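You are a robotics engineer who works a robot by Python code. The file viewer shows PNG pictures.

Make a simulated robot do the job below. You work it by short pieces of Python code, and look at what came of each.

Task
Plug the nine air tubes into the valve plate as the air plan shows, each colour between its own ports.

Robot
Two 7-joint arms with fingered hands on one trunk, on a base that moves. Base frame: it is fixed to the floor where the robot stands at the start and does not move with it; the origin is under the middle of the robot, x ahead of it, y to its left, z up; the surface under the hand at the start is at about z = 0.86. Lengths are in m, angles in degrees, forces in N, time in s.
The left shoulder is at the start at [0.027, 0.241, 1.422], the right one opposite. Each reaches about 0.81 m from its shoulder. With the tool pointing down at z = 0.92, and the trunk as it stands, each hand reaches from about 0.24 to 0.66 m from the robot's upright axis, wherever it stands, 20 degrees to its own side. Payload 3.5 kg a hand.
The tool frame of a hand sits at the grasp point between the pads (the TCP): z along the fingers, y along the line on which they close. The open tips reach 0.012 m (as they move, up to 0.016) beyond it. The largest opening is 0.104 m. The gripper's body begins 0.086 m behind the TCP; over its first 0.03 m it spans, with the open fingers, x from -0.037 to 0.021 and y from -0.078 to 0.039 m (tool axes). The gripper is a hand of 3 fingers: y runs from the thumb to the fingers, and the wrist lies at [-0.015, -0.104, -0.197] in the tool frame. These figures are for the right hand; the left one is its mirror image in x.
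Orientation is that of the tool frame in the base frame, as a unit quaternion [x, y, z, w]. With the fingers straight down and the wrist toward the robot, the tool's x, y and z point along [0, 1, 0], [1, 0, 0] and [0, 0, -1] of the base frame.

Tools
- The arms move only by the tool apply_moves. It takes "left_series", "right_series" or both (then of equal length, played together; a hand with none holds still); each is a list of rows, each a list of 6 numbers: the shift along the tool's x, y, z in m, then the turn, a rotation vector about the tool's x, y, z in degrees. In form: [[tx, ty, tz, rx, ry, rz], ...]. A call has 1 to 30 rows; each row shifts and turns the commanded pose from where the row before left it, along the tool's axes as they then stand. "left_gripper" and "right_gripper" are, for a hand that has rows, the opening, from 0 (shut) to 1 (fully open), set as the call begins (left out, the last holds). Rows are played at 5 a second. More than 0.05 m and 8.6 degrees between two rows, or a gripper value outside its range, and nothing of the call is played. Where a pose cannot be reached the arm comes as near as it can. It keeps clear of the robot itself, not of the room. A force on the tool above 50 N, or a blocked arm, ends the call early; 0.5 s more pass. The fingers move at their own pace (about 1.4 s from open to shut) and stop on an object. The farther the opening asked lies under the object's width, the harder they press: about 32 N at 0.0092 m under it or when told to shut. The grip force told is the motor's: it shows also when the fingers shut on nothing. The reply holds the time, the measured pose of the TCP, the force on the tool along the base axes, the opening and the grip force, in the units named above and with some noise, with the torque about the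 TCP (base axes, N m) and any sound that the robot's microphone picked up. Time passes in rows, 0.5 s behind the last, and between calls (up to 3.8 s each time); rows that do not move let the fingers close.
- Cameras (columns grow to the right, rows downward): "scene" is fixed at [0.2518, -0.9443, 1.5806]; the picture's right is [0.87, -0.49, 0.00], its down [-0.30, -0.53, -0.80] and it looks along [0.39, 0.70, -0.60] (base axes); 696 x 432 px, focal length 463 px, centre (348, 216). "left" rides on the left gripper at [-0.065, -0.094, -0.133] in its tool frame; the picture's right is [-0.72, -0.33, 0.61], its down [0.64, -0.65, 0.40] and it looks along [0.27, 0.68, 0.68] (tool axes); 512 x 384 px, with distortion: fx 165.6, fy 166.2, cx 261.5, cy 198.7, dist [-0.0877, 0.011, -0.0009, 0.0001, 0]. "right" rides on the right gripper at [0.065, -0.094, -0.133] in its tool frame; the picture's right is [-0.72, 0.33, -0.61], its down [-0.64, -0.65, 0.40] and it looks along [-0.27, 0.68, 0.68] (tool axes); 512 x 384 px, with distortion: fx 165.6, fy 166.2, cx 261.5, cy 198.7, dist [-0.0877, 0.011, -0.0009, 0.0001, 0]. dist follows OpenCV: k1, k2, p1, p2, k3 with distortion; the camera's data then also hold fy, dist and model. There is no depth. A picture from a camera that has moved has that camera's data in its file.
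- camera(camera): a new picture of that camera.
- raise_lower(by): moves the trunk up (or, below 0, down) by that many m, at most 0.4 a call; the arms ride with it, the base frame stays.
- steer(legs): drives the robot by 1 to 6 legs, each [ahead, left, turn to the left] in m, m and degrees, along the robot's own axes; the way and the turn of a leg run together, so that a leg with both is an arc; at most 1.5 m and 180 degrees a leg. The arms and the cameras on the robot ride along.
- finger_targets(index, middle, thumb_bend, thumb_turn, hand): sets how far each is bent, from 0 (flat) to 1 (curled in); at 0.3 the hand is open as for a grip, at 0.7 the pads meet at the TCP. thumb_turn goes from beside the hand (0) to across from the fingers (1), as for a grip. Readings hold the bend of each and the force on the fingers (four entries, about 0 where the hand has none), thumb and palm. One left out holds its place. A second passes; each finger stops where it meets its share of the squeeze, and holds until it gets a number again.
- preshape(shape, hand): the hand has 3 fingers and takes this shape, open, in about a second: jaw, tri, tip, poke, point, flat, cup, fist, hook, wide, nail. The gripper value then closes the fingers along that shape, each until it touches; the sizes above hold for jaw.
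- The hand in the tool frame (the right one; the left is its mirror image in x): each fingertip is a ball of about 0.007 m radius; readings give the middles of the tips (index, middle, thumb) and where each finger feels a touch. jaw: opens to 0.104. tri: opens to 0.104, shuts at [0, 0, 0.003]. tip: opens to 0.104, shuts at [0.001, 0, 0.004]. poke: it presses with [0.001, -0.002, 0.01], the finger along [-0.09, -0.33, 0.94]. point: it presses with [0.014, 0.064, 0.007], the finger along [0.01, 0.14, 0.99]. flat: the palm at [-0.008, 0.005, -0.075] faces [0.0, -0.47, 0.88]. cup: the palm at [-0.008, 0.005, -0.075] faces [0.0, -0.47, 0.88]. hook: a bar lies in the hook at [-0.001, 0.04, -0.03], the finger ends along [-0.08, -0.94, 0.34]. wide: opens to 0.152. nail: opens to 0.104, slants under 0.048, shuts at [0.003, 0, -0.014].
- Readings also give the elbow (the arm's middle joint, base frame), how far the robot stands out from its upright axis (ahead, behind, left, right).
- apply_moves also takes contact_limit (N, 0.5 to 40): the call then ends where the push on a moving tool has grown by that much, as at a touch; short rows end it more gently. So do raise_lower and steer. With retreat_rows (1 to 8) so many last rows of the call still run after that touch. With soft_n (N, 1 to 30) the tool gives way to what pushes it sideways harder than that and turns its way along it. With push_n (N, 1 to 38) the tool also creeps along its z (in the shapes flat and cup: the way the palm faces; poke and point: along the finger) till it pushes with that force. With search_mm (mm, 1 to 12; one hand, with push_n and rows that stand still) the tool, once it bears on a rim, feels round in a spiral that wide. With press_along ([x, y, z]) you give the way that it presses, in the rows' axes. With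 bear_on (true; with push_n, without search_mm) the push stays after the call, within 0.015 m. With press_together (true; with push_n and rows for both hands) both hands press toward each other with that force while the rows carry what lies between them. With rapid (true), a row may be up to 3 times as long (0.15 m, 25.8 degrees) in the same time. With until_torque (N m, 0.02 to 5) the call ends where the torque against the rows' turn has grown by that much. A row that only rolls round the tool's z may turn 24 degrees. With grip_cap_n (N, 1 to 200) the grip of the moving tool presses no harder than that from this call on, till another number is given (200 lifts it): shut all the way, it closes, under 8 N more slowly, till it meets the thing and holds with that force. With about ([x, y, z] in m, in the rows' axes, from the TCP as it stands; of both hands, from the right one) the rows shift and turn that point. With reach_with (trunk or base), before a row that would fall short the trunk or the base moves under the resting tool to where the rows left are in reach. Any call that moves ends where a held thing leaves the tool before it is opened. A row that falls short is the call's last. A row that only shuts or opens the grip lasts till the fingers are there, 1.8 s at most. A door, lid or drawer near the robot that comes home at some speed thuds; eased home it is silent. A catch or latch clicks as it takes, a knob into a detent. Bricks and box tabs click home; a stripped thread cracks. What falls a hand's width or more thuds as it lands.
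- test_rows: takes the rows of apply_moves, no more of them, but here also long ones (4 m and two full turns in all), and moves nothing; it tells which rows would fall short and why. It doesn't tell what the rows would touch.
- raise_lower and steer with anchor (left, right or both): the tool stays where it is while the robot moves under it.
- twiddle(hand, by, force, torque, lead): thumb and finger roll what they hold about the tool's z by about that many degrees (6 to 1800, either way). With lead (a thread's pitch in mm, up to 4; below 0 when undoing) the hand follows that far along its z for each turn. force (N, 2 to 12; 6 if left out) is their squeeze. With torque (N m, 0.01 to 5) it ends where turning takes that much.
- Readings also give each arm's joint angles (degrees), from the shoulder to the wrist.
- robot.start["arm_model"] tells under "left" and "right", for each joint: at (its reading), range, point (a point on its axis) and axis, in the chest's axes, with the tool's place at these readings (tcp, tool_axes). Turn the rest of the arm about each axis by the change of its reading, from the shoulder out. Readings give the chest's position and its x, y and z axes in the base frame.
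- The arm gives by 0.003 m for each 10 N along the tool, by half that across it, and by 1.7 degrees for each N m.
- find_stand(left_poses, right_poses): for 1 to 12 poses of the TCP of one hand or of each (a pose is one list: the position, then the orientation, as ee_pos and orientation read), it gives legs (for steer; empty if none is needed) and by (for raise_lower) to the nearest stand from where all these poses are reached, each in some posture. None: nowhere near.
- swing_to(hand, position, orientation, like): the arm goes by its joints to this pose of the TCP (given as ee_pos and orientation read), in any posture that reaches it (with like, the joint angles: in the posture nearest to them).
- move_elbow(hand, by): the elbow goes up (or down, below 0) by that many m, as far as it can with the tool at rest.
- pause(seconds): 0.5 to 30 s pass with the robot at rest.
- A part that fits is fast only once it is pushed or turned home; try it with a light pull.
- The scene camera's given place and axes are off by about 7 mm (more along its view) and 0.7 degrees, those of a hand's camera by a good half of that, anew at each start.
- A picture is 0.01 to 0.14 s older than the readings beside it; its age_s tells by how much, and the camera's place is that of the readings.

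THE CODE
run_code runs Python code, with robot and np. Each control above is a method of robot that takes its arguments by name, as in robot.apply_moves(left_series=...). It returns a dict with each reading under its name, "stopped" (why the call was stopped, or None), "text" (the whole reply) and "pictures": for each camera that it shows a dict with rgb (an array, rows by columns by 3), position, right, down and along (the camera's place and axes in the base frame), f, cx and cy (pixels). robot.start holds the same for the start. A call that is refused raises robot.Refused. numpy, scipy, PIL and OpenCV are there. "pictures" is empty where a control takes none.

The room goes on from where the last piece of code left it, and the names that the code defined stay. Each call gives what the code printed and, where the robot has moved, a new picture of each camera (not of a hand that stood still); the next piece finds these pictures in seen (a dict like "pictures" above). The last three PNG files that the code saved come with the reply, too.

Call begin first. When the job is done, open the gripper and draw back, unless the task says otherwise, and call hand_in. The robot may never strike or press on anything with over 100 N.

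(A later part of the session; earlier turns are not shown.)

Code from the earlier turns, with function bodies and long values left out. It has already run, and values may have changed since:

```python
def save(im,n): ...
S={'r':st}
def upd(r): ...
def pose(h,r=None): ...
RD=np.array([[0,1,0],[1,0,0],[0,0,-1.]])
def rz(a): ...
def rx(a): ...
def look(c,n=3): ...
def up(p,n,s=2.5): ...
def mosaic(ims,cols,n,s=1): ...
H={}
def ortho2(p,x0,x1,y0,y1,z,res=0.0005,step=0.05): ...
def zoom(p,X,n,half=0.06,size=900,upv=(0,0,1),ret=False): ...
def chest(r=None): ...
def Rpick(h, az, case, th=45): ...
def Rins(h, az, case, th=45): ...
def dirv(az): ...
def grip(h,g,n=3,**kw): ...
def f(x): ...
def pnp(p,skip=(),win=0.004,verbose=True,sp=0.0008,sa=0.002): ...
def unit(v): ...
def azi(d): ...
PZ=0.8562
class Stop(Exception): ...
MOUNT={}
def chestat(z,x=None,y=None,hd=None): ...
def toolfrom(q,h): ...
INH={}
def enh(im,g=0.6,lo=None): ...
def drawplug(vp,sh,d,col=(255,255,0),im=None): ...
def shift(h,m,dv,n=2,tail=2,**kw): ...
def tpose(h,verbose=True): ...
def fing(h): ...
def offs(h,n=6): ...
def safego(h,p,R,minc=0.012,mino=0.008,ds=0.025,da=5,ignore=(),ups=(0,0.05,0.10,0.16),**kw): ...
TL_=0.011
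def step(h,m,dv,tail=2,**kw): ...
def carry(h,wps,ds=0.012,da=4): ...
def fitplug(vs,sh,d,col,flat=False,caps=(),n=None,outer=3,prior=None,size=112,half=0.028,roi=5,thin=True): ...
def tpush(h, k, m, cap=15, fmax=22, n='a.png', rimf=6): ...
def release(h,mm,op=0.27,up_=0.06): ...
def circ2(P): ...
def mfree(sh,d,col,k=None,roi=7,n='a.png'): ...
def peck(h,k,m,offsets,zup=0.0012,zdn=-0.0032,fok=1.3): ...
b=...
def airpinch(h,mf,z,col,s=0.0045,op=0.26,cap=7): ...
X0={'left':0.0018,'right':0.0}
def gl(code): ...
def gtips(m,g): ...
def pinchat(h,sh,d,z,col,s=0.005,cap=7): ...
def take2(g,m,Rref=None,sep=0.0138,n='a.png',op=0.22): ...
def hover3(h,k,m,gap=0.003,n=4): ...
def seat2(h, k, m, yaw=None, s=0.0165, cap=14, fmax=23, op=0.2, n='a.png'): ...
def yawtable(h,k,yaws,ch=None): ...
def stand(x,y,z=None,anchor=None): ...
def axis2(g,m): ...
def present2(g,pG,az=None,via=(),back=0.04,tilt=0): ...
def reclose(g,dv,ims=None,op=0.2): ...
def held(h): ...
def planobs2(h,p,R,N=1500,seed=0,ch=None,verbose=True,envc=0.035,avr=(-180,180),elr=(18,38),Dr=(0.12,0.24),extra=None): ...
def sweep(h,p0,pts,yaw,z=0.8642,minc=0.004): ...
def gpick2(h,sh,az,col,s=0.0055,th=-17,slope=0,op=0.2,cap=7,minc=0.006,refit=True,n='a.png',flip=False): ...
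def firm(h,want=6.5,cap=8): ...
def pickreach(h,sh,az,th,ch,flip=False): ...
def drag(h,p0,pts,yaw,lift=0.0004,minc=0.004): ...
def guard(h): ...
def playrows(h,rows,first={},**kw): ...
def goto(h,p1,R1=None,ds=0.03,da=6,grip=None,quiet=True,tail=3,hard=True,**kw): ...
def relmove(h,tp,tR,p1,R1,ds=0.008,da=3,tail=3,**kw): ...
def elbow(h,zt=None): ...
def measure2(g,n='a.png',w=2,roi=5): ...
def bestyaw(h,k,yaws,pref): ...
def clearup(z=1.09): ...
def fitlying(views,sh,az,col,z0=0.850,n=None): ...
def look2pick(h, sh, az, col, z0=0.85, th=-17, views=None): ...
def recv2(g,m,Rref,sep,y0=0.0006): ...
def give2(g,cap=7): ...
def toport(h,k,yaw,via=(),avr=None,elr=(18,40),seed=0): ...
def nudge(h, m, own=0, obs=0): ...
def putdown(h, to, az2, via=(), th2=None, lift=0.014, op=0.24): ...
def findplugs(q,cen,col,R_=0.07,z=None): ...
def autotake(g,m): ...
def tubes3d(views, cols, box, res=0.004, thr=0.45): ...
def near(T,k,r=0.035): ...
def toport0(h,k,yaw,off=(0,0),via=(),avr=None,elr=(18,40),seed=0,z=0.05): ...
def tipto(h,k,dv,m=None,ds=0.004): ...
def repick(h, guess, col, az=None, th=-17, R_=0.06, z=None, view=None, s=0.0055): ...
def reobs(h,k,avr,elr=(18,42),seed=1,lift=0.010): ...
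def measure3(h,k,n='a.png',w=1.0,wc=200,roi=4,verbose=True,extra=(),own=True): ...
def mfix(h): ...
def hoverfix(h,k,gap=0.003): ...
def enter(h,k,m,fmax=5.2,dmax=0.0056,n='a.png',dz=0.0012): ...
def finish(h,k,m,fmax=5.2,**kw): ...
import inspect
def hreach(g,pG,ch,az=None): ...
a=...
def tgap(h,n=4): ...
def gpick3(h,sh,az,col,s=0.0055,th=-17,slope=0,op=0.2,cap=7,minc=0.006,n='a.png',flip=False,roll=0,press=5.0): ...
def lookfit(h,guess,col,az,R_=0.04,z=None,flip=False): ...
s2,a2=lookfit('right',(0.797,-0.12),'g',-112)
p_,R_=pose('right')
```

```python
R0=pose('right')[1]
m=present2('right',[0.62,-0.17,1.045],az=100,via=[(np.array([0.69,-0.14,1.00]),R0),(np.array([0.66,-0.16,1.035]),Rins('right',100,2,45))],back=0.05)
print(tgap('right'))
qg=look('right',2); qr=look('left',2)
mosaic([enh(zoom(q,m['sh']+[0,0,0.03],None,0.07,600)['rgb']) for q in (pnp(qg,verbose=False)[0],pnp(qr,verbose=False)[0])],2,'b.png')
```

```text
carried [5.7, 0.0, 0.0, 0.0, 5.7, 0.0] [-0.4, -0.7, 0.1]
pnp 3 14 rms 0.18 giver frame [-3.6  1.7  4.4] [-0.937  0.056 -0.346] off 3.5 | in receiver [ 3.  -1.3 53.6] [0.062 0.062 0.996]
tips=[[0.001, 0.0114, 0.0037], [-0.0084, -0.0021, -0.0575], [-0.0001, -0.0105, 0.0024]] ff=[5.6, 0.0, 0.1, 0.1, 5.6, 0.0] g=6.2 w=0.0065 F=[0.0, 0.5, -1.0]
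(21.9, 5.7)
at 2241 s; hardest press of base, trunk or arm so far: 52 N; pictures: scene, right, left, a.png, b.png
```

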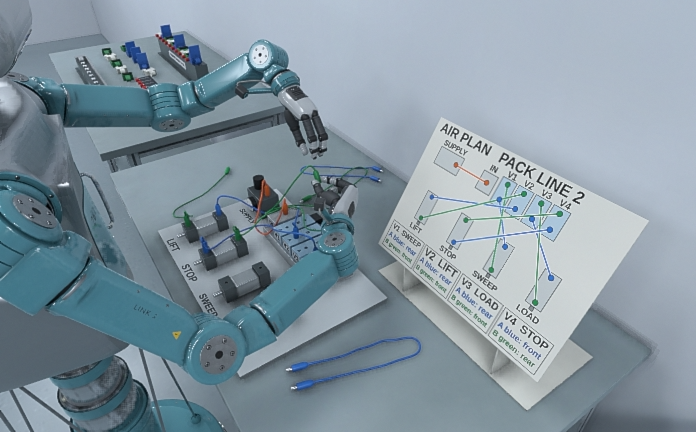

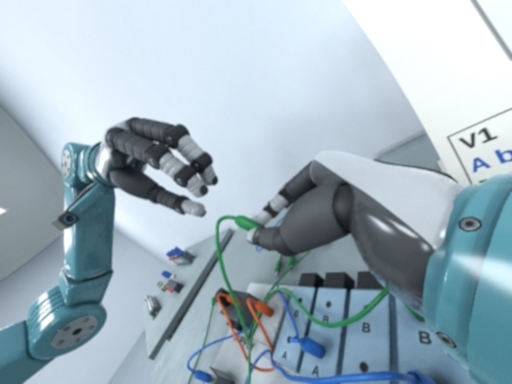

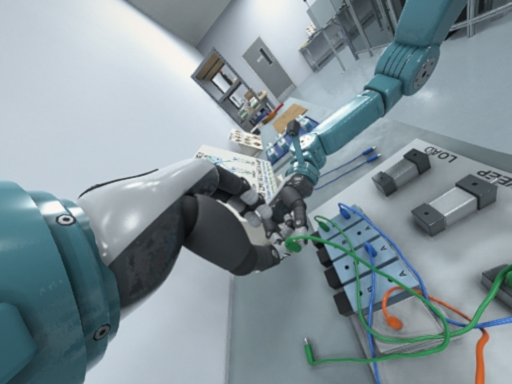

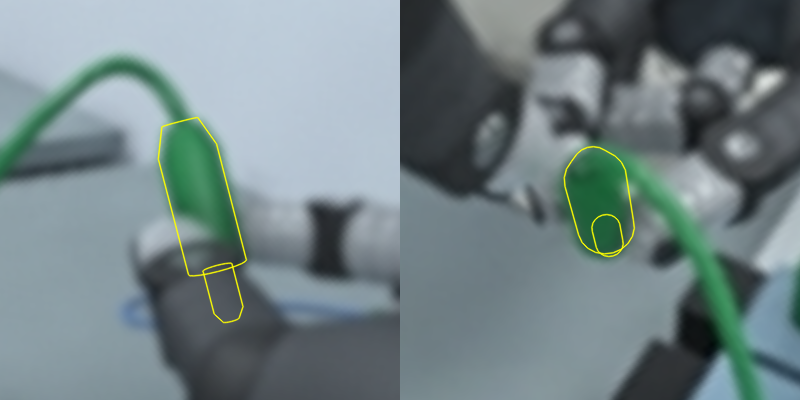

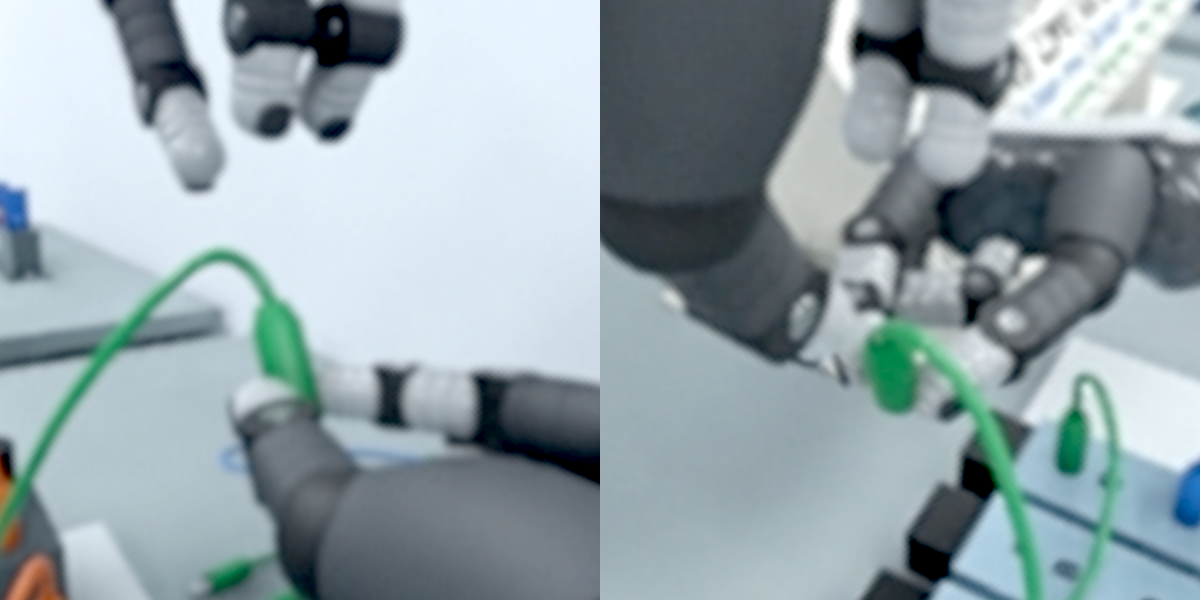

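```python
ok=autotake('right',m)
```

```text
pnp 4 12 rms 0.20 giver frame [-3.3  1.5  5.6] [-0.968  0.062 -0.241] off 4.0 | in receiver [ 3.5  2.1 34.7] [ 0.029 -0.115  0.993]
at [0.2 1.  0.4] ff [0.1, 0.0, 0.1, 0.0, 0.0, 0.0] [5.7, 0.0, 0.0, 0.0, 5.7, 0.1]
recv tips=[[-0.0088, 0.0061, 0.0028], [0.0089, 0.0083, 0.0043], [0.0, -0.0133, 0.0032]] ff=[0.4, 2.6, 0.0, 0.1, 3.1, 0.0] g=3.7 w=0.0058 F=[0.6, -0.3, -0.1] [ 1.1 -1.1 12.2]
giver tips=[[0.0002, 0.0111, 0.0043], [-0.0084, -0.0021, -0.0575], [-0.0001, -0.0105, 0.0024]] ff=[5.5, 0.0, 0.1, 0.0, 5.6, 0.0] g=6.0 w=0.0065 F=[-0.2, 0.6, -0.3]
open F [0.0, 0.43, -0.12] None [5.7, 0.1, 0.0, 0.1, 5.5, 0.0]
recv tips=[[-0.0091, 0.0079, 0.005], [0.0091, 0.0093, 0.0043], [0.0003, -0.0114, 0.0034]] ff=[2.6, 1.7, 0.0, 0.0, 3.8, 0.1] g=2.9 w=0.0034 F=[-1.5, 0.9, 0.9] [ 0.6  0.7 12.1] [-0.48, 0.04, 0.63] [[-0.0058, 0.0049, 0.0055], [0.0058, 0.0047, 0.0042], [-0.0001, -0.0059, 0.0033]]
giver tips=[[0.0003, 0.0118, 0.004], [-0.0084, -0.0021, -0.0575], [0.0004, -0.0101, 0.0017]] ff=[6.0, 0.0, 0.0, 0.0, 6.0, 0.1] g=6.1 w=0.0091 F=[0.4, -0.2, -0.7]
grip ok [ 0.6  0.7 12.1] 0.8
at 2257 s; hardest press of base, trunk or arm so far: 52 N; pictures: scene, left, a.png
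```

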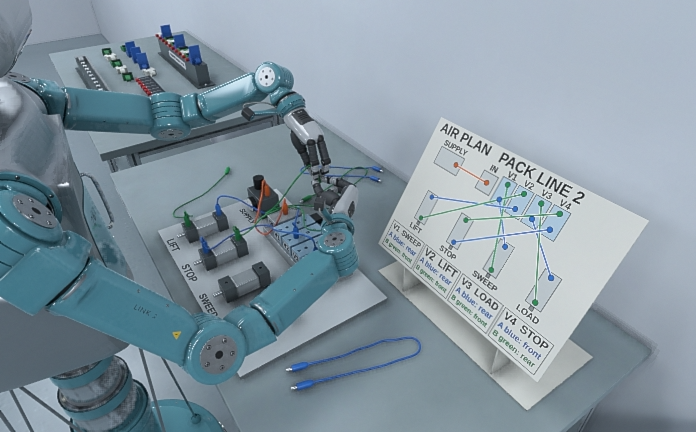

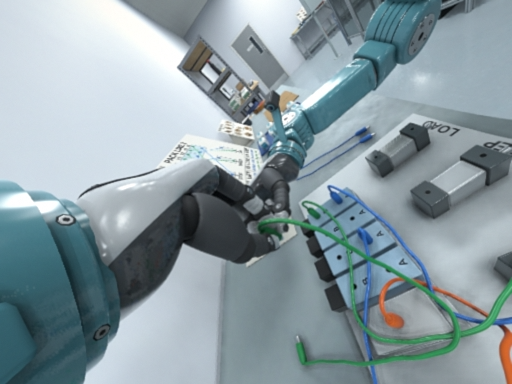

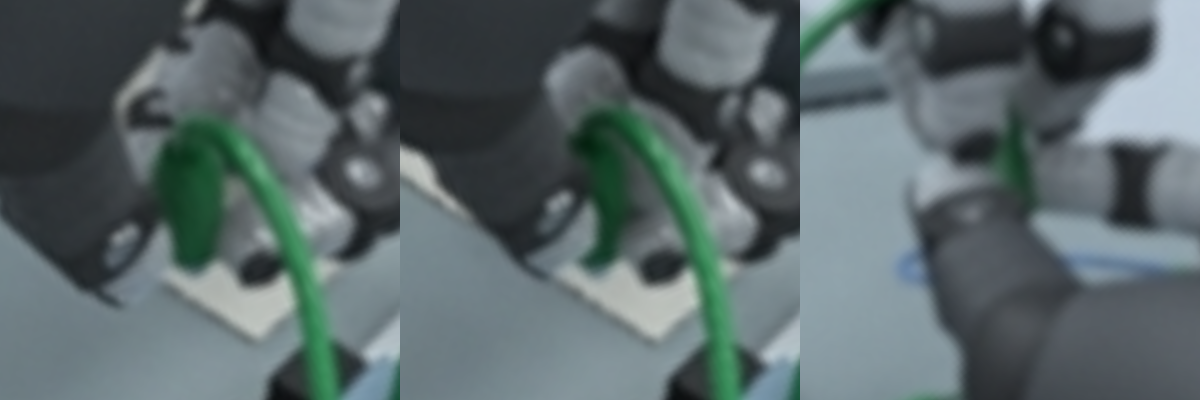

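```python
give2('right')
p_,R_=pose('right'); safego('right',[0.56,-0.33,1.12],Rins('right',90,2,45))
stand(0.05,-0.22,1.25,anchor='both')
print(yawtable('left','V3B',range(-105,1,15)))
print(fing('left'))
```

```text
recv tips=[[-0.0089, 0.0068, 0.0044], [0.0091, 0.0093, 0.0043], [0.0012, -0.0106, 0.0035]] ff=[3.0, 3.0, 0.0, 0.0, 5.4, 0.1] g=4.4 w=0.0034 F=[-0.5, -0.1, 0.5] [ 1.1  1.  11.6]
steer None [0.0498, -0.2206, -0.1]
[0.088, -0.2196, 1.2479] [0.6195, -0.1565, 1.0617] [0.5604, -0.3298, 1.1205]
[(-105, 25, 3.3, 'V4B'), (-90, 32, 6.4, 'V4B'), (-75, 36, 5.6, 'V4B'), (-60, 42, 5.2, 'V4B'), (-45, 37, 8.4, 'valves'), (-30, 35, 8.4, 'valves'), (-15, 32, 8.4, 'valves'), (0, 25, 8.4, 'valves')]
tips=[[-0.0086, 0.0082, 0.0042], [0.0091, 0.0093, 0.0043], [-0.0004, -0.0117, 0.0033]] ff=[3.4, 2.7, 0.0, 0.1, 5.4, 0.1] g=5.2 w=0.0028 F=[0.2, 0.2, 0.3]
at 2268 s; hardest press of base, trunk or arm so far: 52 N; pictures: scene, right
```

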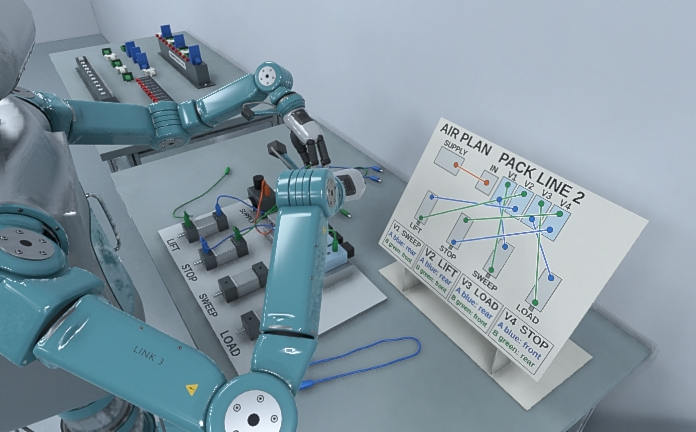

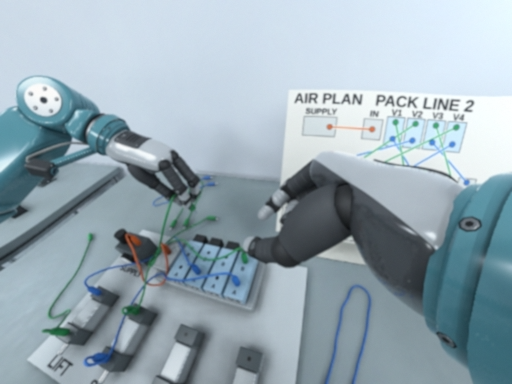

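```python
m=toport0('left','V3B',-50,avr=(-130,-60),z=0.065)
mosaic([enh(zoom(q,H['V3B']+[0,0,0.02],None,0.07,600)['rgb']) for q in (m['qa'],m['qb'])],2,'b.png')
```

```text
no observer 1
Traceback (most recent call last):
  File "code235", line 1, in <module>
    m=toport0('left','V3B',-50,avr=(-130,-60),z=0.065)
  File "code194", line 5, in toport0
    if ob is None: raise Stop('no observer')
                   ^^^^^^^^^^^^^^^^^^^^^^^^^
Stop: no observer
at 2268 s; hardest press of base, trunk or arm so far: 52 N; pictures: none, as the robot has not moved
```

```python
for yaw in (-50,-75):
  for avr in [(-180,-100),(-100,0)]:
    print(yaw,avr); ob=planobs2('left',H['V3B']+[0,0,0.045],rz(yaw)@RD,avr=avr,elr=(18,45),N=2500,seed=2,Dr=(0.12,0.28))
```

```text
-50 (-180, -100)
no observer 219
-50 (-100, 0)
no observer 1
-75 (-180, -100)
no observer 289
-75 (-100, 0)
obs score 0.653 av -2 (own -41) el 37 D 0.210 nf 14 margin 16 [ 0.4912 -0.3164  0.9454] [-0.04 -0.1  -0.99] 43
at 2268 s; hardest press of base, trunk or arm so far: 52 N; pictures: none, as the robot has not moved
```

```python
m=toport0('left','V3B',-55,avr=(10,130),z=0.065)
mosaic([enh(zoom(q,H['V3B']+[0,0,0.02],None,0.07,600)['rgb']) for q in (m['qa'],m['qb'])],2,'b.png')
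```

```text
obs score 0.405 av 47 (own -21) el 33 D 0.200 nf 13 margin 50 [ 0.6072 -0.3407  0.9255] [ 0.05 -0.06 -1.  ] 136
carried [3.5, 2.9, 0.0, 0.0, 5.2, 0.0] [-0.3, 0.7, -0.4]
pnp 10 6 d [-0.171  0.03  -0.985] rms 0.185 inhand [-2.2  1.6 22.5] [-0.118 -0.118  0.986] circ [ 0.5  1.1 11.7] tip-hole [-7.8 -2.5 32.6]
at 2275 s; hardest press of base, trunk or arm so far: 52 N; pictures: scene, right, left, a.png, b.png
```

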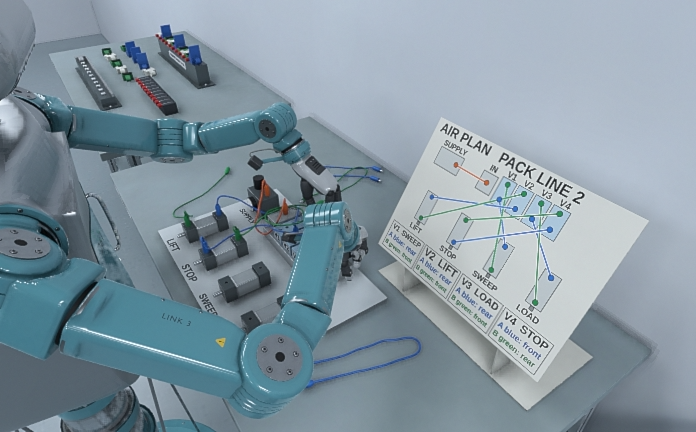

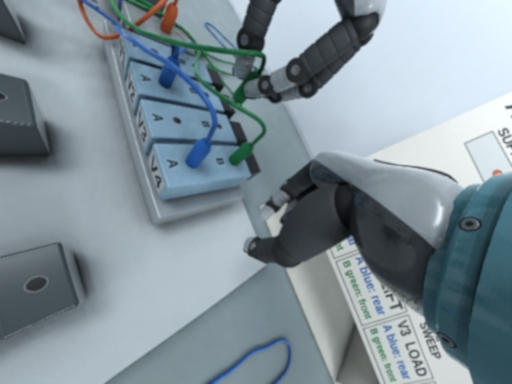

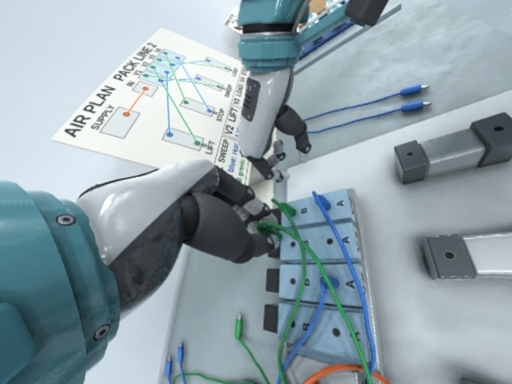

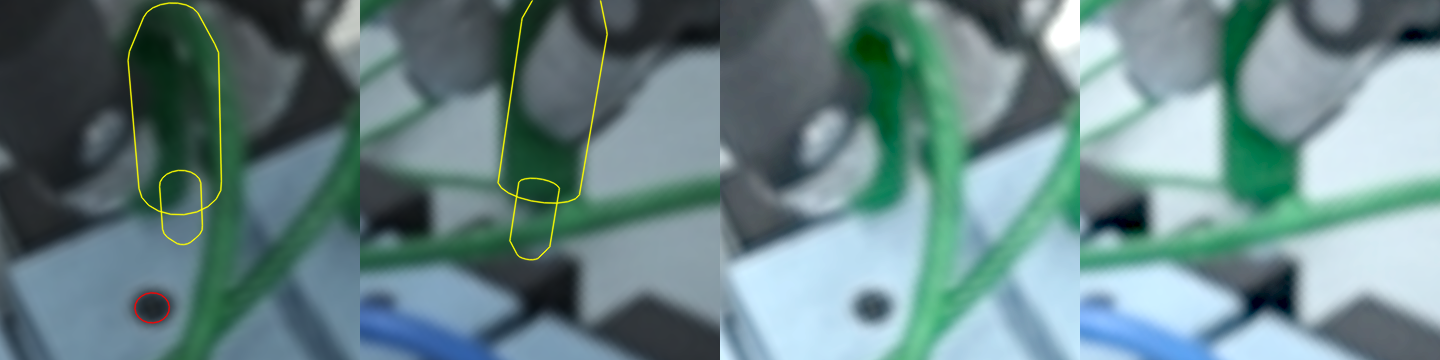

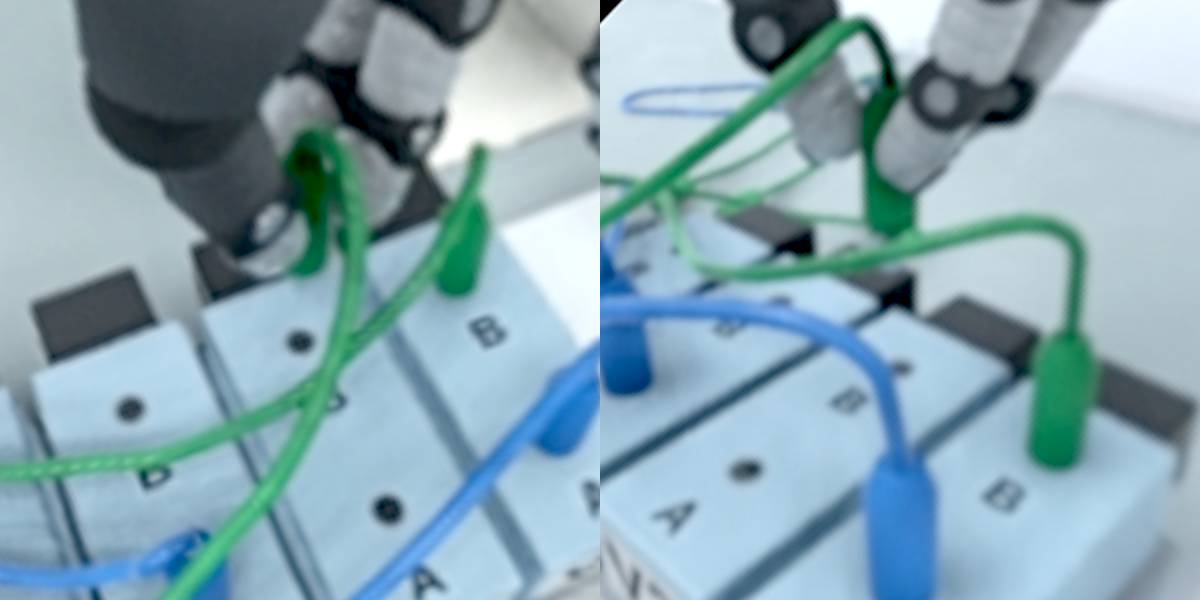

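```python
h='left';k='V3B'
c=circ2(S['r'][h+'_fingertips']); INH[h]=(np.array([X0[h]+c[0]*1e-3,c[1]*1e-3-0.0005,0.0225]),np.array([0,0,1.]))
tipto(h,k,[2,0,14])
m1=measure3(h,k,own=False,roi=4,n='a.png'); EX=[(m1['qb'],m1['tp'],m1['tR'])]
p_,R_=pose(h); ob=planobs2(h,H[k]+[0,0,0.045],R_,avr=(95,150),elr=(18,42),N=2000,seed=1,Dr=(0.12,0.28))
```

```text
pnp 8 5 d [ 0.137  0.177 -0.975] rms 0.082 inhand [ 7.6 -1.2 25.9] [ 0.22  -0.063  0.973] circ [ 0.5  1.1 11.7] tip-hole [ 6.1  6.8 10.1]
no observer 0
at 2276 s; hardest press of base, trunk or arm so far: 52 N; pictures: scene, left, a.png
```

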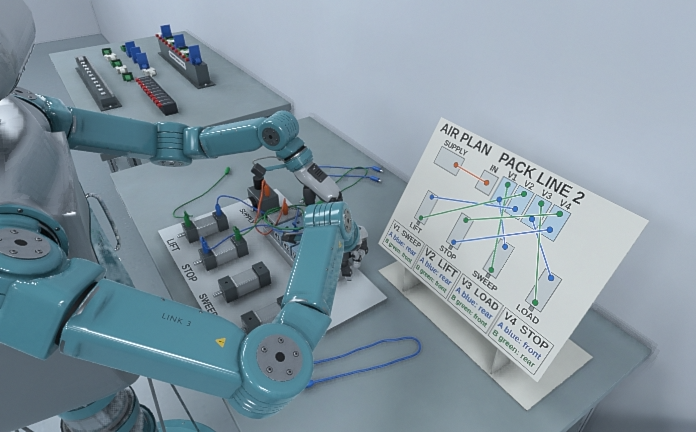

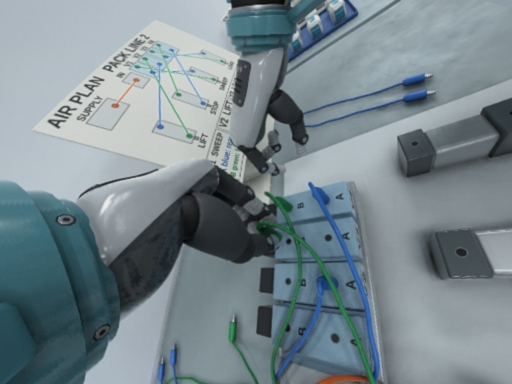

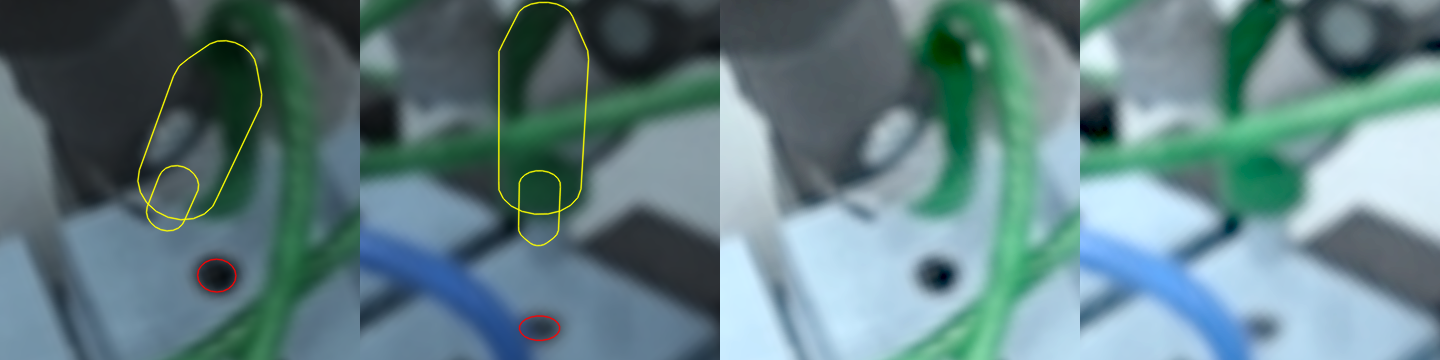

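```python
INH[h]=(np.array([X0[h]+c[0]*1e-3,c[1]*1e-3-0.0005,0.0225]),np.array([0,0,1.]))
tipto(h,k,[1,0,7])
m=measure3(h,k,roi=3,n='a.png',w=2)
```

```text
pnp 8 5 d [ 0.107  0.084 -0.991] rms 0.155 inhand [ 4.7  0.3 24.7] [ 0.139 -0.005  0.99 ] circ [ 0.5  1.1 11.7] tip-hole [3.8 1.4 4.8]
at 2277 s; hardest press of base, trunk or arm so far: 52 N; pictures: scene, left, a.png
```

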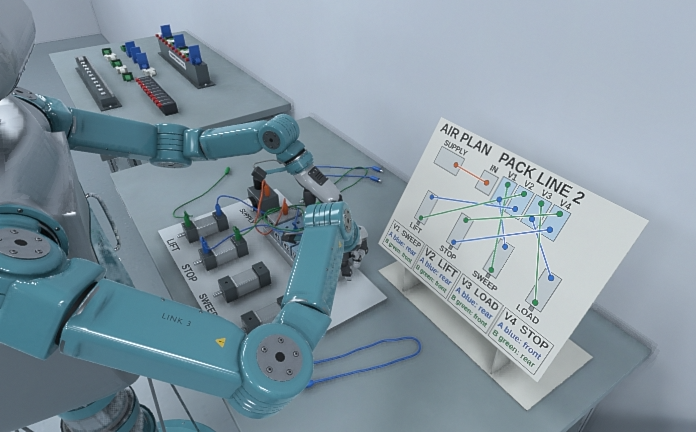

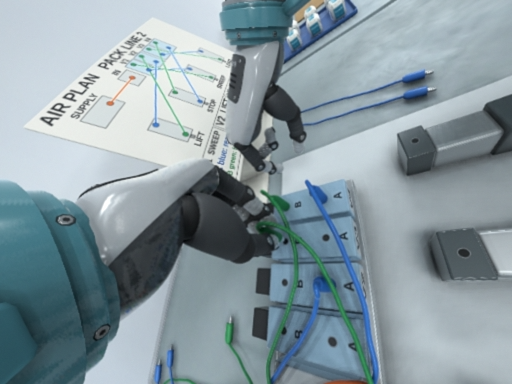

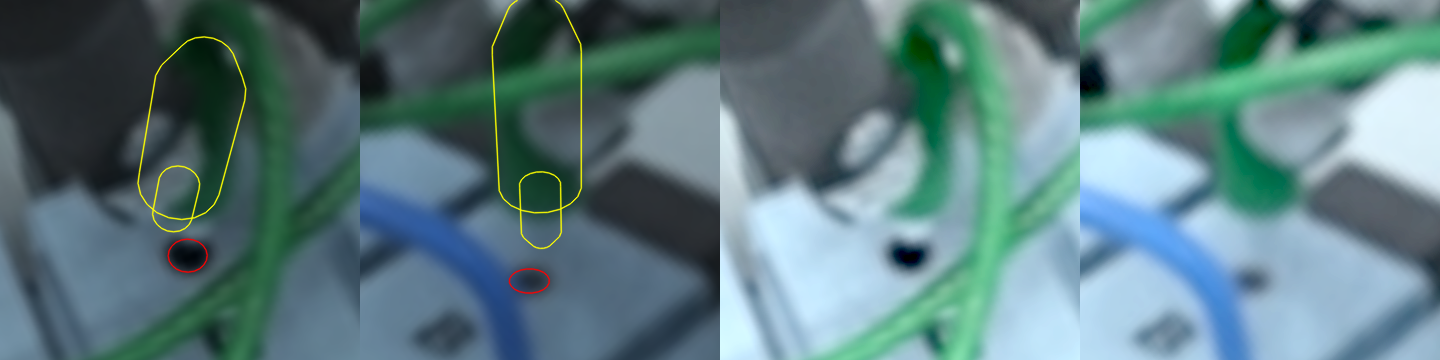

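```python
src=inspect.getsource(planobs2).replace('def planobs2(','def planobs3(').replace('extra=None):','extra=None,azo_=None):').replace("azo=azi(vo);","azo=azi(vo) if azo_ is None else azo_;")
try: gl(src)
except Exception as e: print('gl',e); exec(src,globals())
EX=[(m['qb'],m['tp'],m['tR'])]
p_,R_=pose(h)
ob1=planobs3(h,H[k]+[0,0,0.036],R_,avr=(-25,8),elr=(18,40),N=1200,seed=1,Dr=(0.12,0.28),azo_=47)
ob2=planobs3(h,H[k]+[0,0,0.036],R_,avr=(84,125),elr=(18,42),N=1200,seed=1,Dr=(0.12,0.28),azo_=47)
```

```text
gl 'str' object has no attribute 'co_consts'
obs score 0.610 av -5 (own 47) el 39 D 0.260 nf 17 margin 19 [ 0.4538 -0.3193  0.9872] [-0.09 -0.25 -0.96] 8
no observer 0
at 2277 s; hardest press of base, trunk or arm so far: 52 N; pictures: none, as the robot has not moved
```

```python
safego('right',ob1[0],ob1[1])
m=measure3(h,k,roi=3,n='a.png',extra=EX,own=False,w=0.5)
```

```text
pnp 8 14 d [-0.004  0.095 -0.995] rms 0.201 inhand [ 2.1 -0.1 23. ] [ 0.055 -0.077  0.995] circ [ 0.5  1.1 11.7] tip-hole [0.3 0.4 6.3]
at 2281 s; hardest press of base, trunk or arm so far: 52 N; pictures: scene, right, a.png
```

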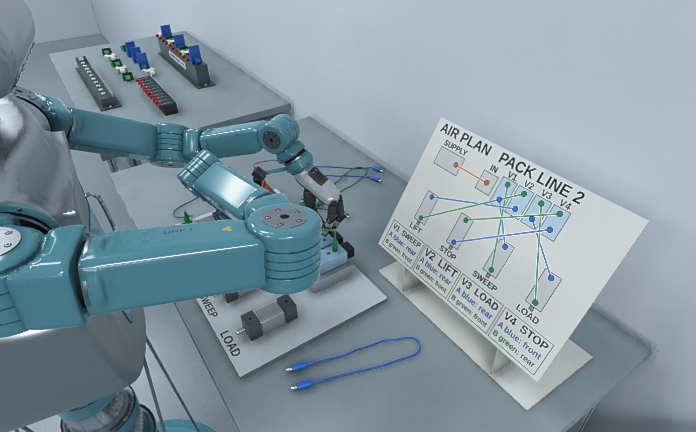

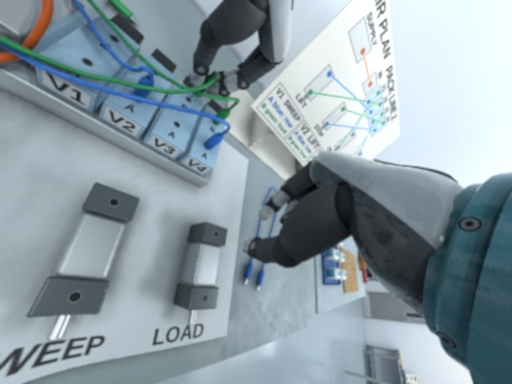

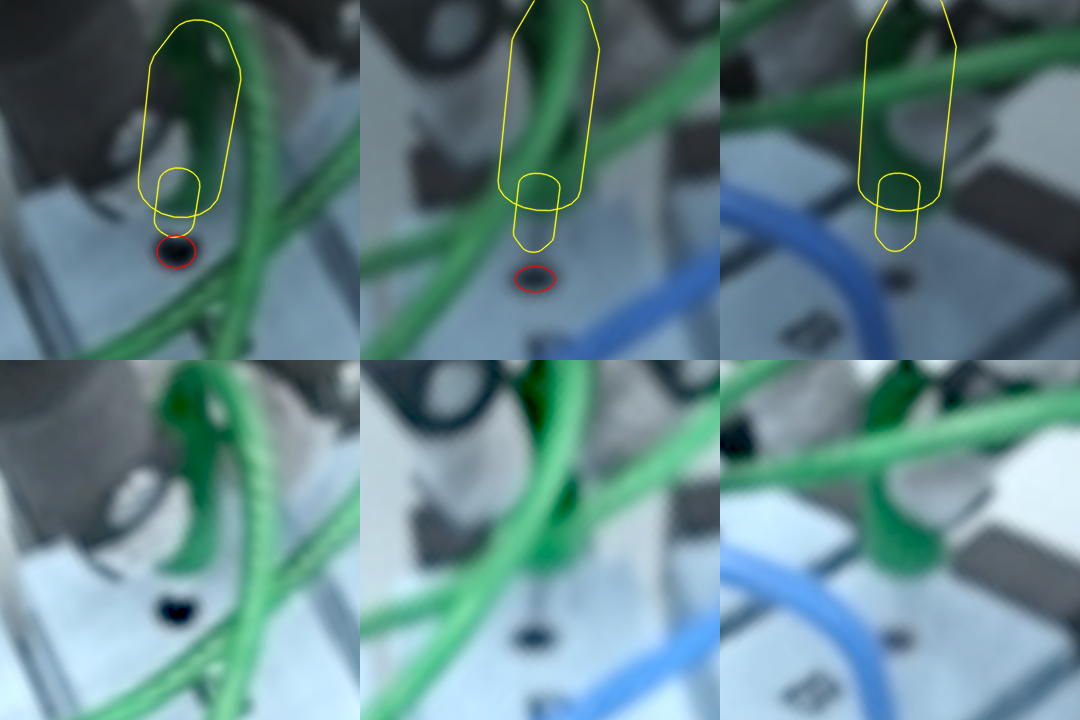

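```python
tip=H[k]+np.array([0.8,0.1,6.3])*1e-3; d=unit(np.array([0.0,0.02,-1.0])); sh=tip-TL_*d
INH[h]=(m['tR'].T@(sh-m['tp']),m['tR'].T@d); print(INH[h])
m=hoverfix(h,k,gap=0.003); print(np.round((m['tip']-H[k])*1e3,1))
qb=pnp(look('right',3),verbose=False)[0]
ims=[]
for q in (m['qa'],qb):
    vp=zoom(q,H[k]+[0,0,0.007],None,0.02,450); ims.append(enh(vp['rgb']))
mosaic(ims,2,'a.png')
```

```text
(array([ 0.0028, -0.0003,  0.023 ]), array([ 0.016 , -0.0133,  0.9998]))
[-0.1 -0.6  2.1]
at 2285 s; hardest press of base, trunk or arm so far: 52 N; pictures: scene, left, a.png
```

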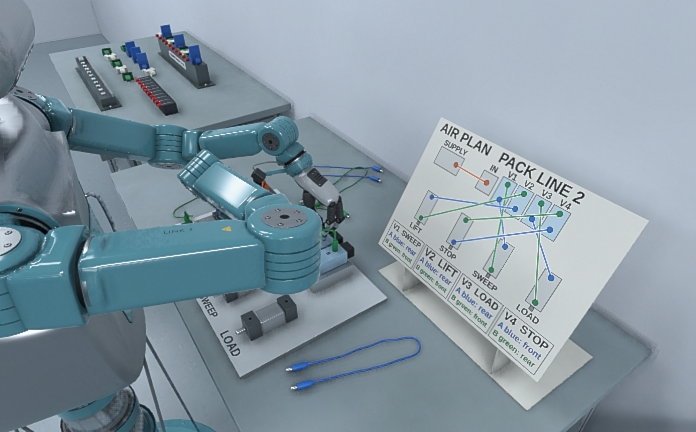

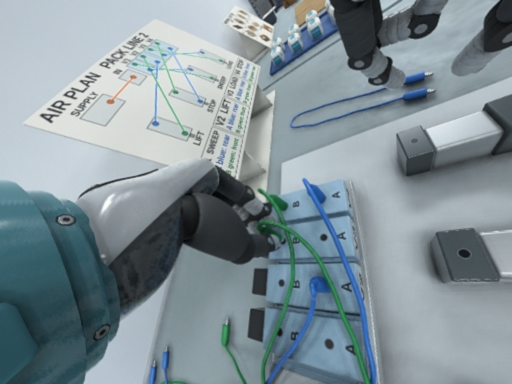

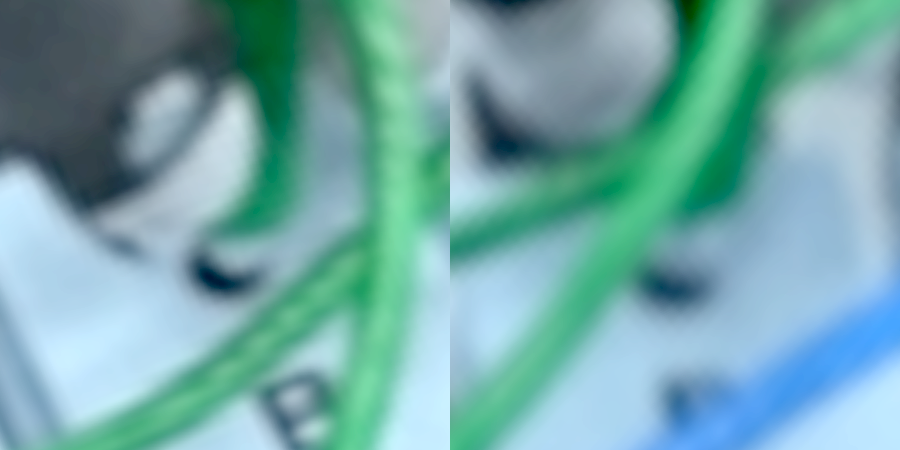

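```python
def tipadj(h,dv):
    m=mfix(h); dv=np.array(dv)*1e-3; sh=m['sh']+dv; INH[h]=(m['tR'].T@(sh-m['tp']),INH[h][1]); return mfix(h)
m=tipadj(h,[0,-0.6,0]); print(np.round((m['tip']-H[k])*1e3,1))
m=finish(h,k,m,yaw=-55)
```

```text
[-0.1 -1.2  2.1]
[0.5, -0.2, 3.1] F-0.6 | [-0.4, 0.3, 0.9] F-0.2 | [0.2, -0.0, -0.2] F1.0 | [0.1, 0.1, -1.5] F2.3 | [-0.1, 0.2, -1.6] F2.4 | [-0.1, 0.1, -2.2] F3.3 | [-0.1, 0.3, -3.6] F3.1 | [0.5, -0.1, -3.9] F4.0 | [0.6, -0.2, -4.4] F5.3 [] 
tips=[[-0.0091, 0.0074, 0.0047], [0.0078, 0.0091, 0.0039], [0.0006, -0.0105, 0.0025]] ff=[3.9, 5.2, 0.1, 0.1, 8.0, 0.0] g=7.0 w=0.0024 F=[-1.0, 1.2, 6.4] [ 0.1  0.8 11.3]
Traceback (most recent call last):
  File "code243", line 4, in <module>
    m=finish(h,k,m,yaw=-55)
  File "code206", line 20, in finish
    if e[2]>-0.0046 or not held(h): raise Stop('not in')
                                    ^^^^^^^^^^^^^^^^^^^^
Stop: not in
at 2294 s; hardest press of base, trunk or arm so far: 52 N; pictures: scene, left, b.png
```

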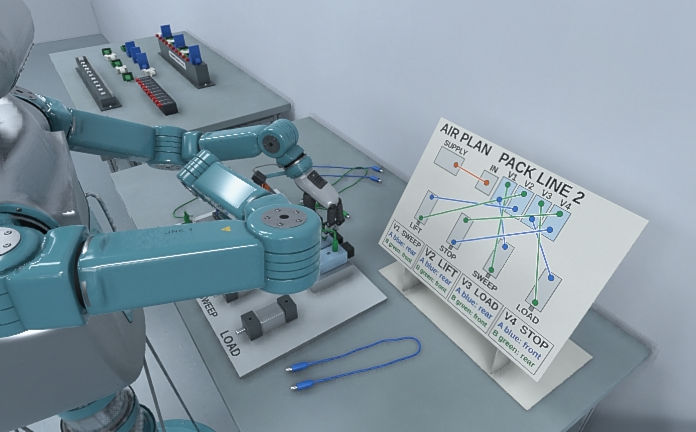

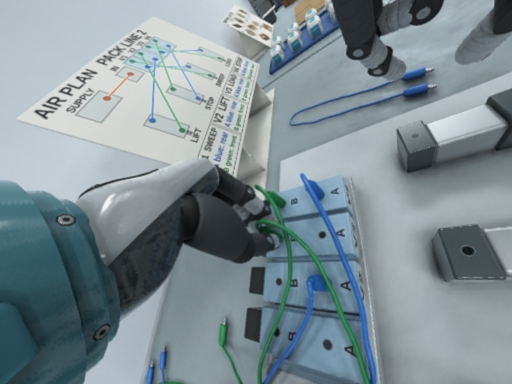

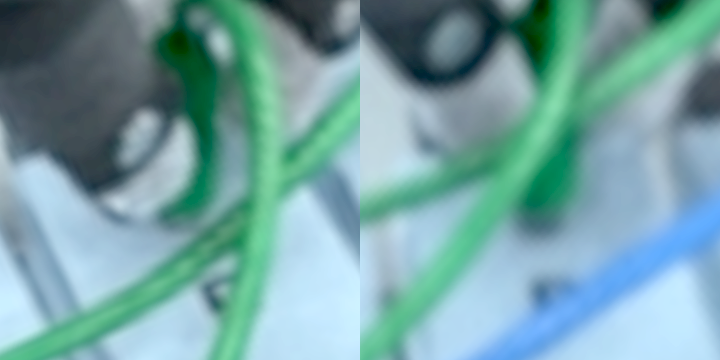

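```python
p_,R_=pose(h); ob=planobs2(h,H[k]+[0,0,0.03],R_,avr=(30,75),elr=(18,34),N=1500,seed=0)
safego('right',ob[0],ob[1])
m=mfix(h); qb=pnp(look('right',3),verbose=False)[0]; print(qb['npnp'],np.round((m['tip']-H[k])*1e3,1),fing(h))
vp=zoom(qb,H[k]+[0,0,0.012],None,0.026,500)
a=drawplug(vp,m['sh'],m['d']); b=drawplug(vp,H[k]+[0,0,TL_-0.0055],np.array([0,0,-1.]),col=(255,0,0))
mosaic([a,b,enh(vp['rgb'])],3,'a.png'); print(TL_)
```

```text
no observer 0
Traceback (most recent call last):
  File "code244", line 2, in <module>
    safego('right',ob[0],ob[1])
                   ~~^^^
TypeError: 'NoneType' object is not subscriptable
at 2294 s; hardest press of base, trunk or arm so far: 52 N; pictures: none, as the robot has not moved
```

```python
po,Ro=toolfrom(EX[0][0],'right'); print(po)
safego('right',po+[0,0,0.002],Ro)
m=mfix(h); qb=pnp(look('right',3),verbose=False)[0]; print(qb['npnp'],np.round((m['tip']-H[k])*1e3,1),fing(h))
vp=zoom(qb,H[k]+[0,0,0.012],None,0.026,500)
a=drawplug(vp,m['sh'],m['d']); b=drawplug(vp,H[k]+[0,0,TL_-0.0055],np.array([0,0,-1.]),col=(255,0,0))
mosaic([a,b,enh(vp['rgb'])],3,'a.png'); print(TL_)
```

```text
[ 0.6075 -0.3399  0.9248]
8 [ 0.5 -0.2 -5. ] tips=[[-0.0082, 0.0067, 0.0039], [0.0094, 0.009, 0.0034], [0.0006, -0.0105, 0.0025]] ff=[5.4, 4.4, 0.0, 0.0, 7.5, 0.0] g=7.2 w=0.0038 F=[0.4, -0.5, 3.7]
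0.011
at 2297 s; hardest press of base, trunk or arm so far: 52 N; pictures: scene, right, a.png
```

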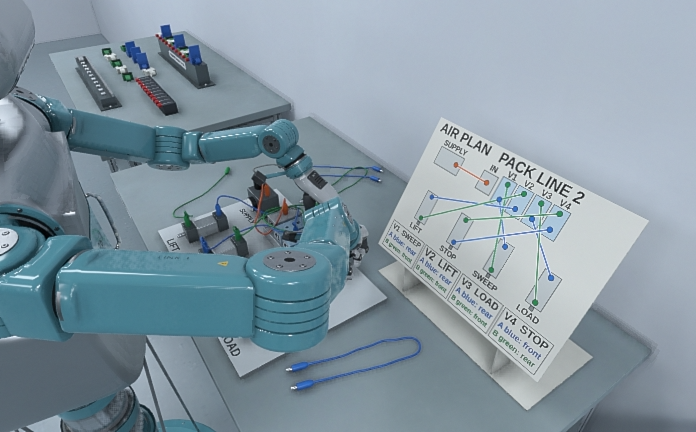

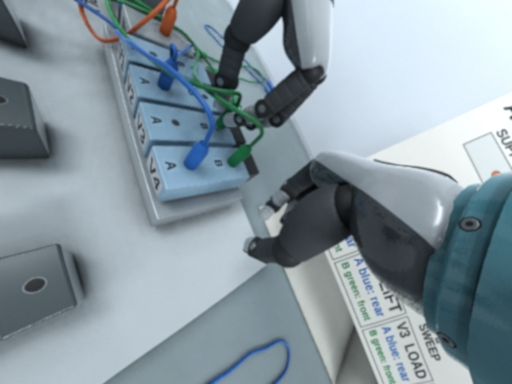

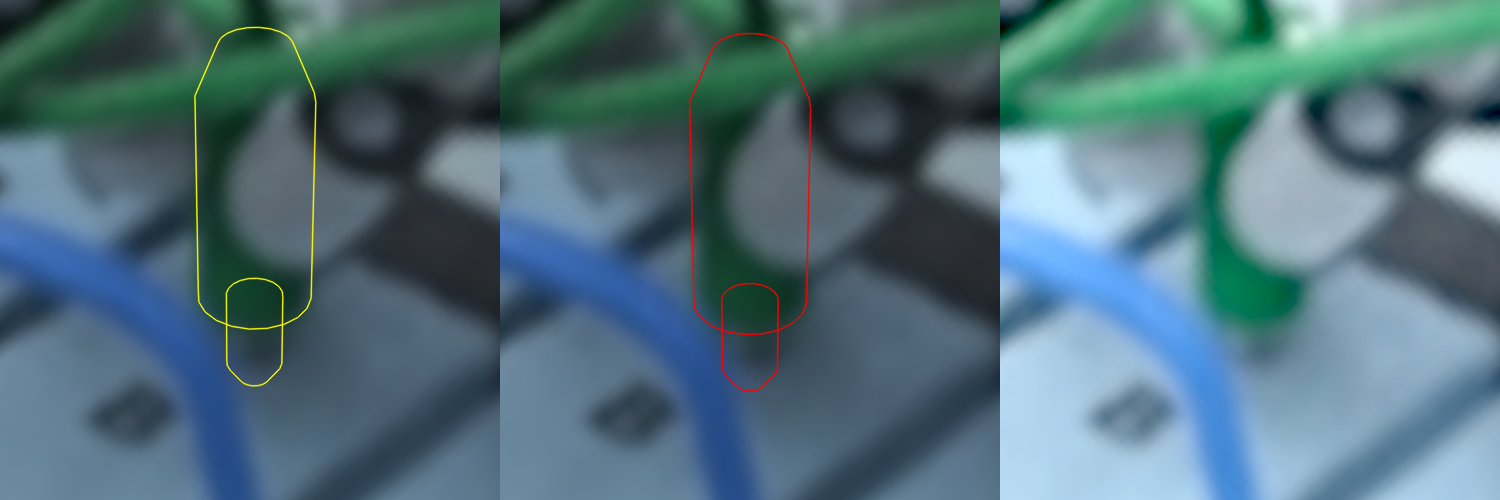

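```python
r=step(h,m,[0,0,-0.001],tail=3); print(r['left_mean force'],fing(h))
m=mfix(h); print(np.round((m['tip']-H[k])*1e3,1))
m['sh']=m['sh']+[0,0,0.0004]
ok,mm=seat2(h,k,m,yaw=-55)
if ok: shift(h,mm,[0,0,0.07],n=7,tail=1)
```

```text
[-0.28, 0.25, 5.57] tips=[[-0.0082, 0.0067, 0.0039], [0.0093, 0.008, 0.0049], [0.0006, -0.0105, 0.0025]] ff=[5.4, 4.6, 0.0, 0.0, 7.9, 0.0] g=7.0 w=0.0043 F=[0.1, 1.1, 5.9]
[ 0.4 -0.5 -5.3]
at [-0.2  0.3  0.2] [0.1, 0.2, 0.0, 0.0, 0.0, 0.0]
tips=[[-0.0082, 0.0096, 0.0043], [0.009, 0.0113, 0.005], [-0.0002, -0.0085, 0.0045]] ff=[2.3, 3.2, 0.1, 0.0, 6.1, 0.0] g=4.8 w=0.0002 F=[-0.7, -0.5, 1.1] [ 1.1  2.9 11.5]
[-0.3, 0.6, 26.7] F[-0.4, 0.4, -0.3] c[0.3, 3.1, 10.5] | [-0.5, 0.5, 26.4] F[-0.5, 1.0, 2.6] c[1.5, 3.9, 11.3] | [-0.4, 0.3, 25.9] F[-1.1, 1.6, 6.7] c[1.5, 3.9, 11.3] | [-0.4, -0.1, 25.5] F[-2.7, 1.3, 9.3] c[0.7, 2.8, 10.2] | [-0.9, -0.1, 24.8] F[-0.8, 3.2, 11.1] c[0.5, 2.9, 10.3] | [-0.7, 0.3, 23.9] F[-1.2, 1.7, 13.2] c[0.5, 2.9, 10.3] | [-0.4, 0.3, 23.3] F[-2.0, 2.0, 15.7] c[0.5, 2.9, 10.3] | [-0.5, 0.2, 19.8] F[-3.1, 4.1, 12.2] c[0.5, 2.4, 10.6]
SNAP tips=[[-0.009, 0.007, 0.0036], [0.0084, 0.0095, 0.0043], [-0.001, -0.0081, 0.0032]] ff=[5.9, 10.6, 0.1, 0.0, 18.6, 0.1] g=14.4 w=0.0017 F=[-3.1, 4.1, 12.2]
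shift None [0.6015, -0.2162, 1.0067] tips=[[-0.0091, 0.0193, 0.0041], [0.0088, 0.0186, 0.0036], [-0.0012, -0.0208, 0.0026]] ff=[0.1, 0.0, 0.0, 0.1, 0.1, 0.0] g=0.1 w=0.0264 F=[0.5, 0.2, -0.5] []
at 2313 s; hardest press of base, trunk or arm so far: 52 N; pictures: scene, left, a.png
```

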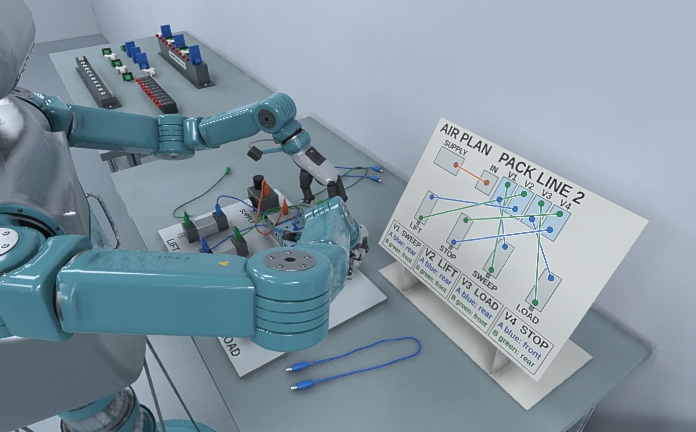

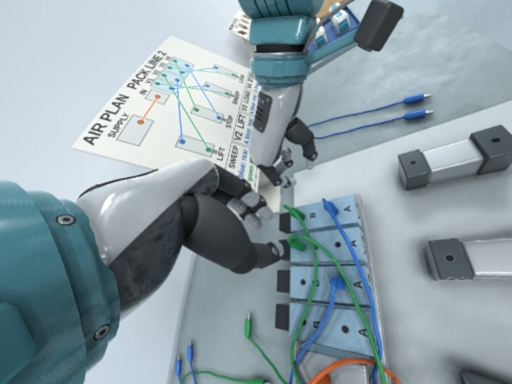

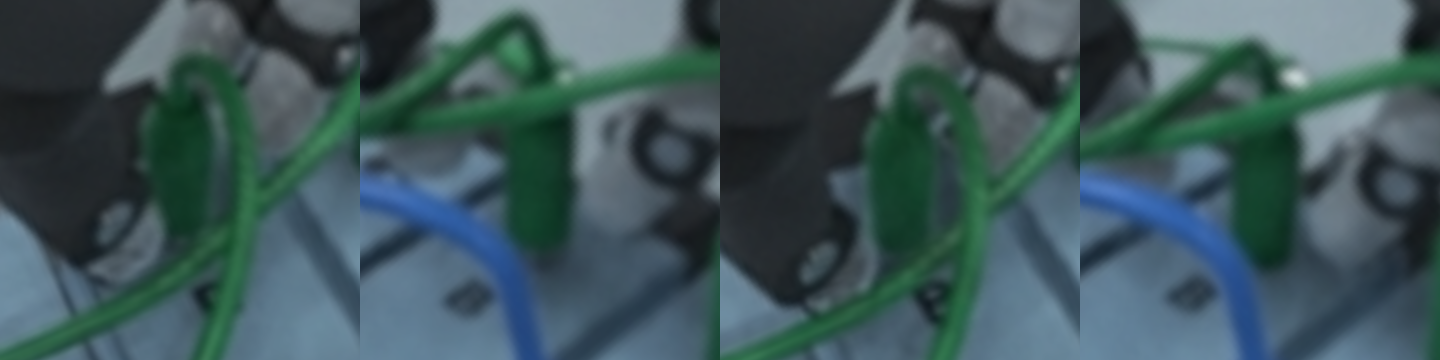

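```python
clearup(1.10)
safego('left',[0.62,0.02,1.08],rz(-60)@rx(-10)@RD)
safego('right',[0.66,-0.22,1.07],Rpick('right',-90,2,10))
ql=tpose('left',False)['qa']; qr=tpose('right',False)['qa']
up(ql,'b.png',2); up(qr,'c.png',2)
save(ortho2(qr,0.45,0.95,-0.35,0.15,0.856),'a.png')
```

```text
at 2321 s; hardest press of base, trunk or arm so far: 52 N; pictures: scene, right, left, b.png, c.png, a.png
```

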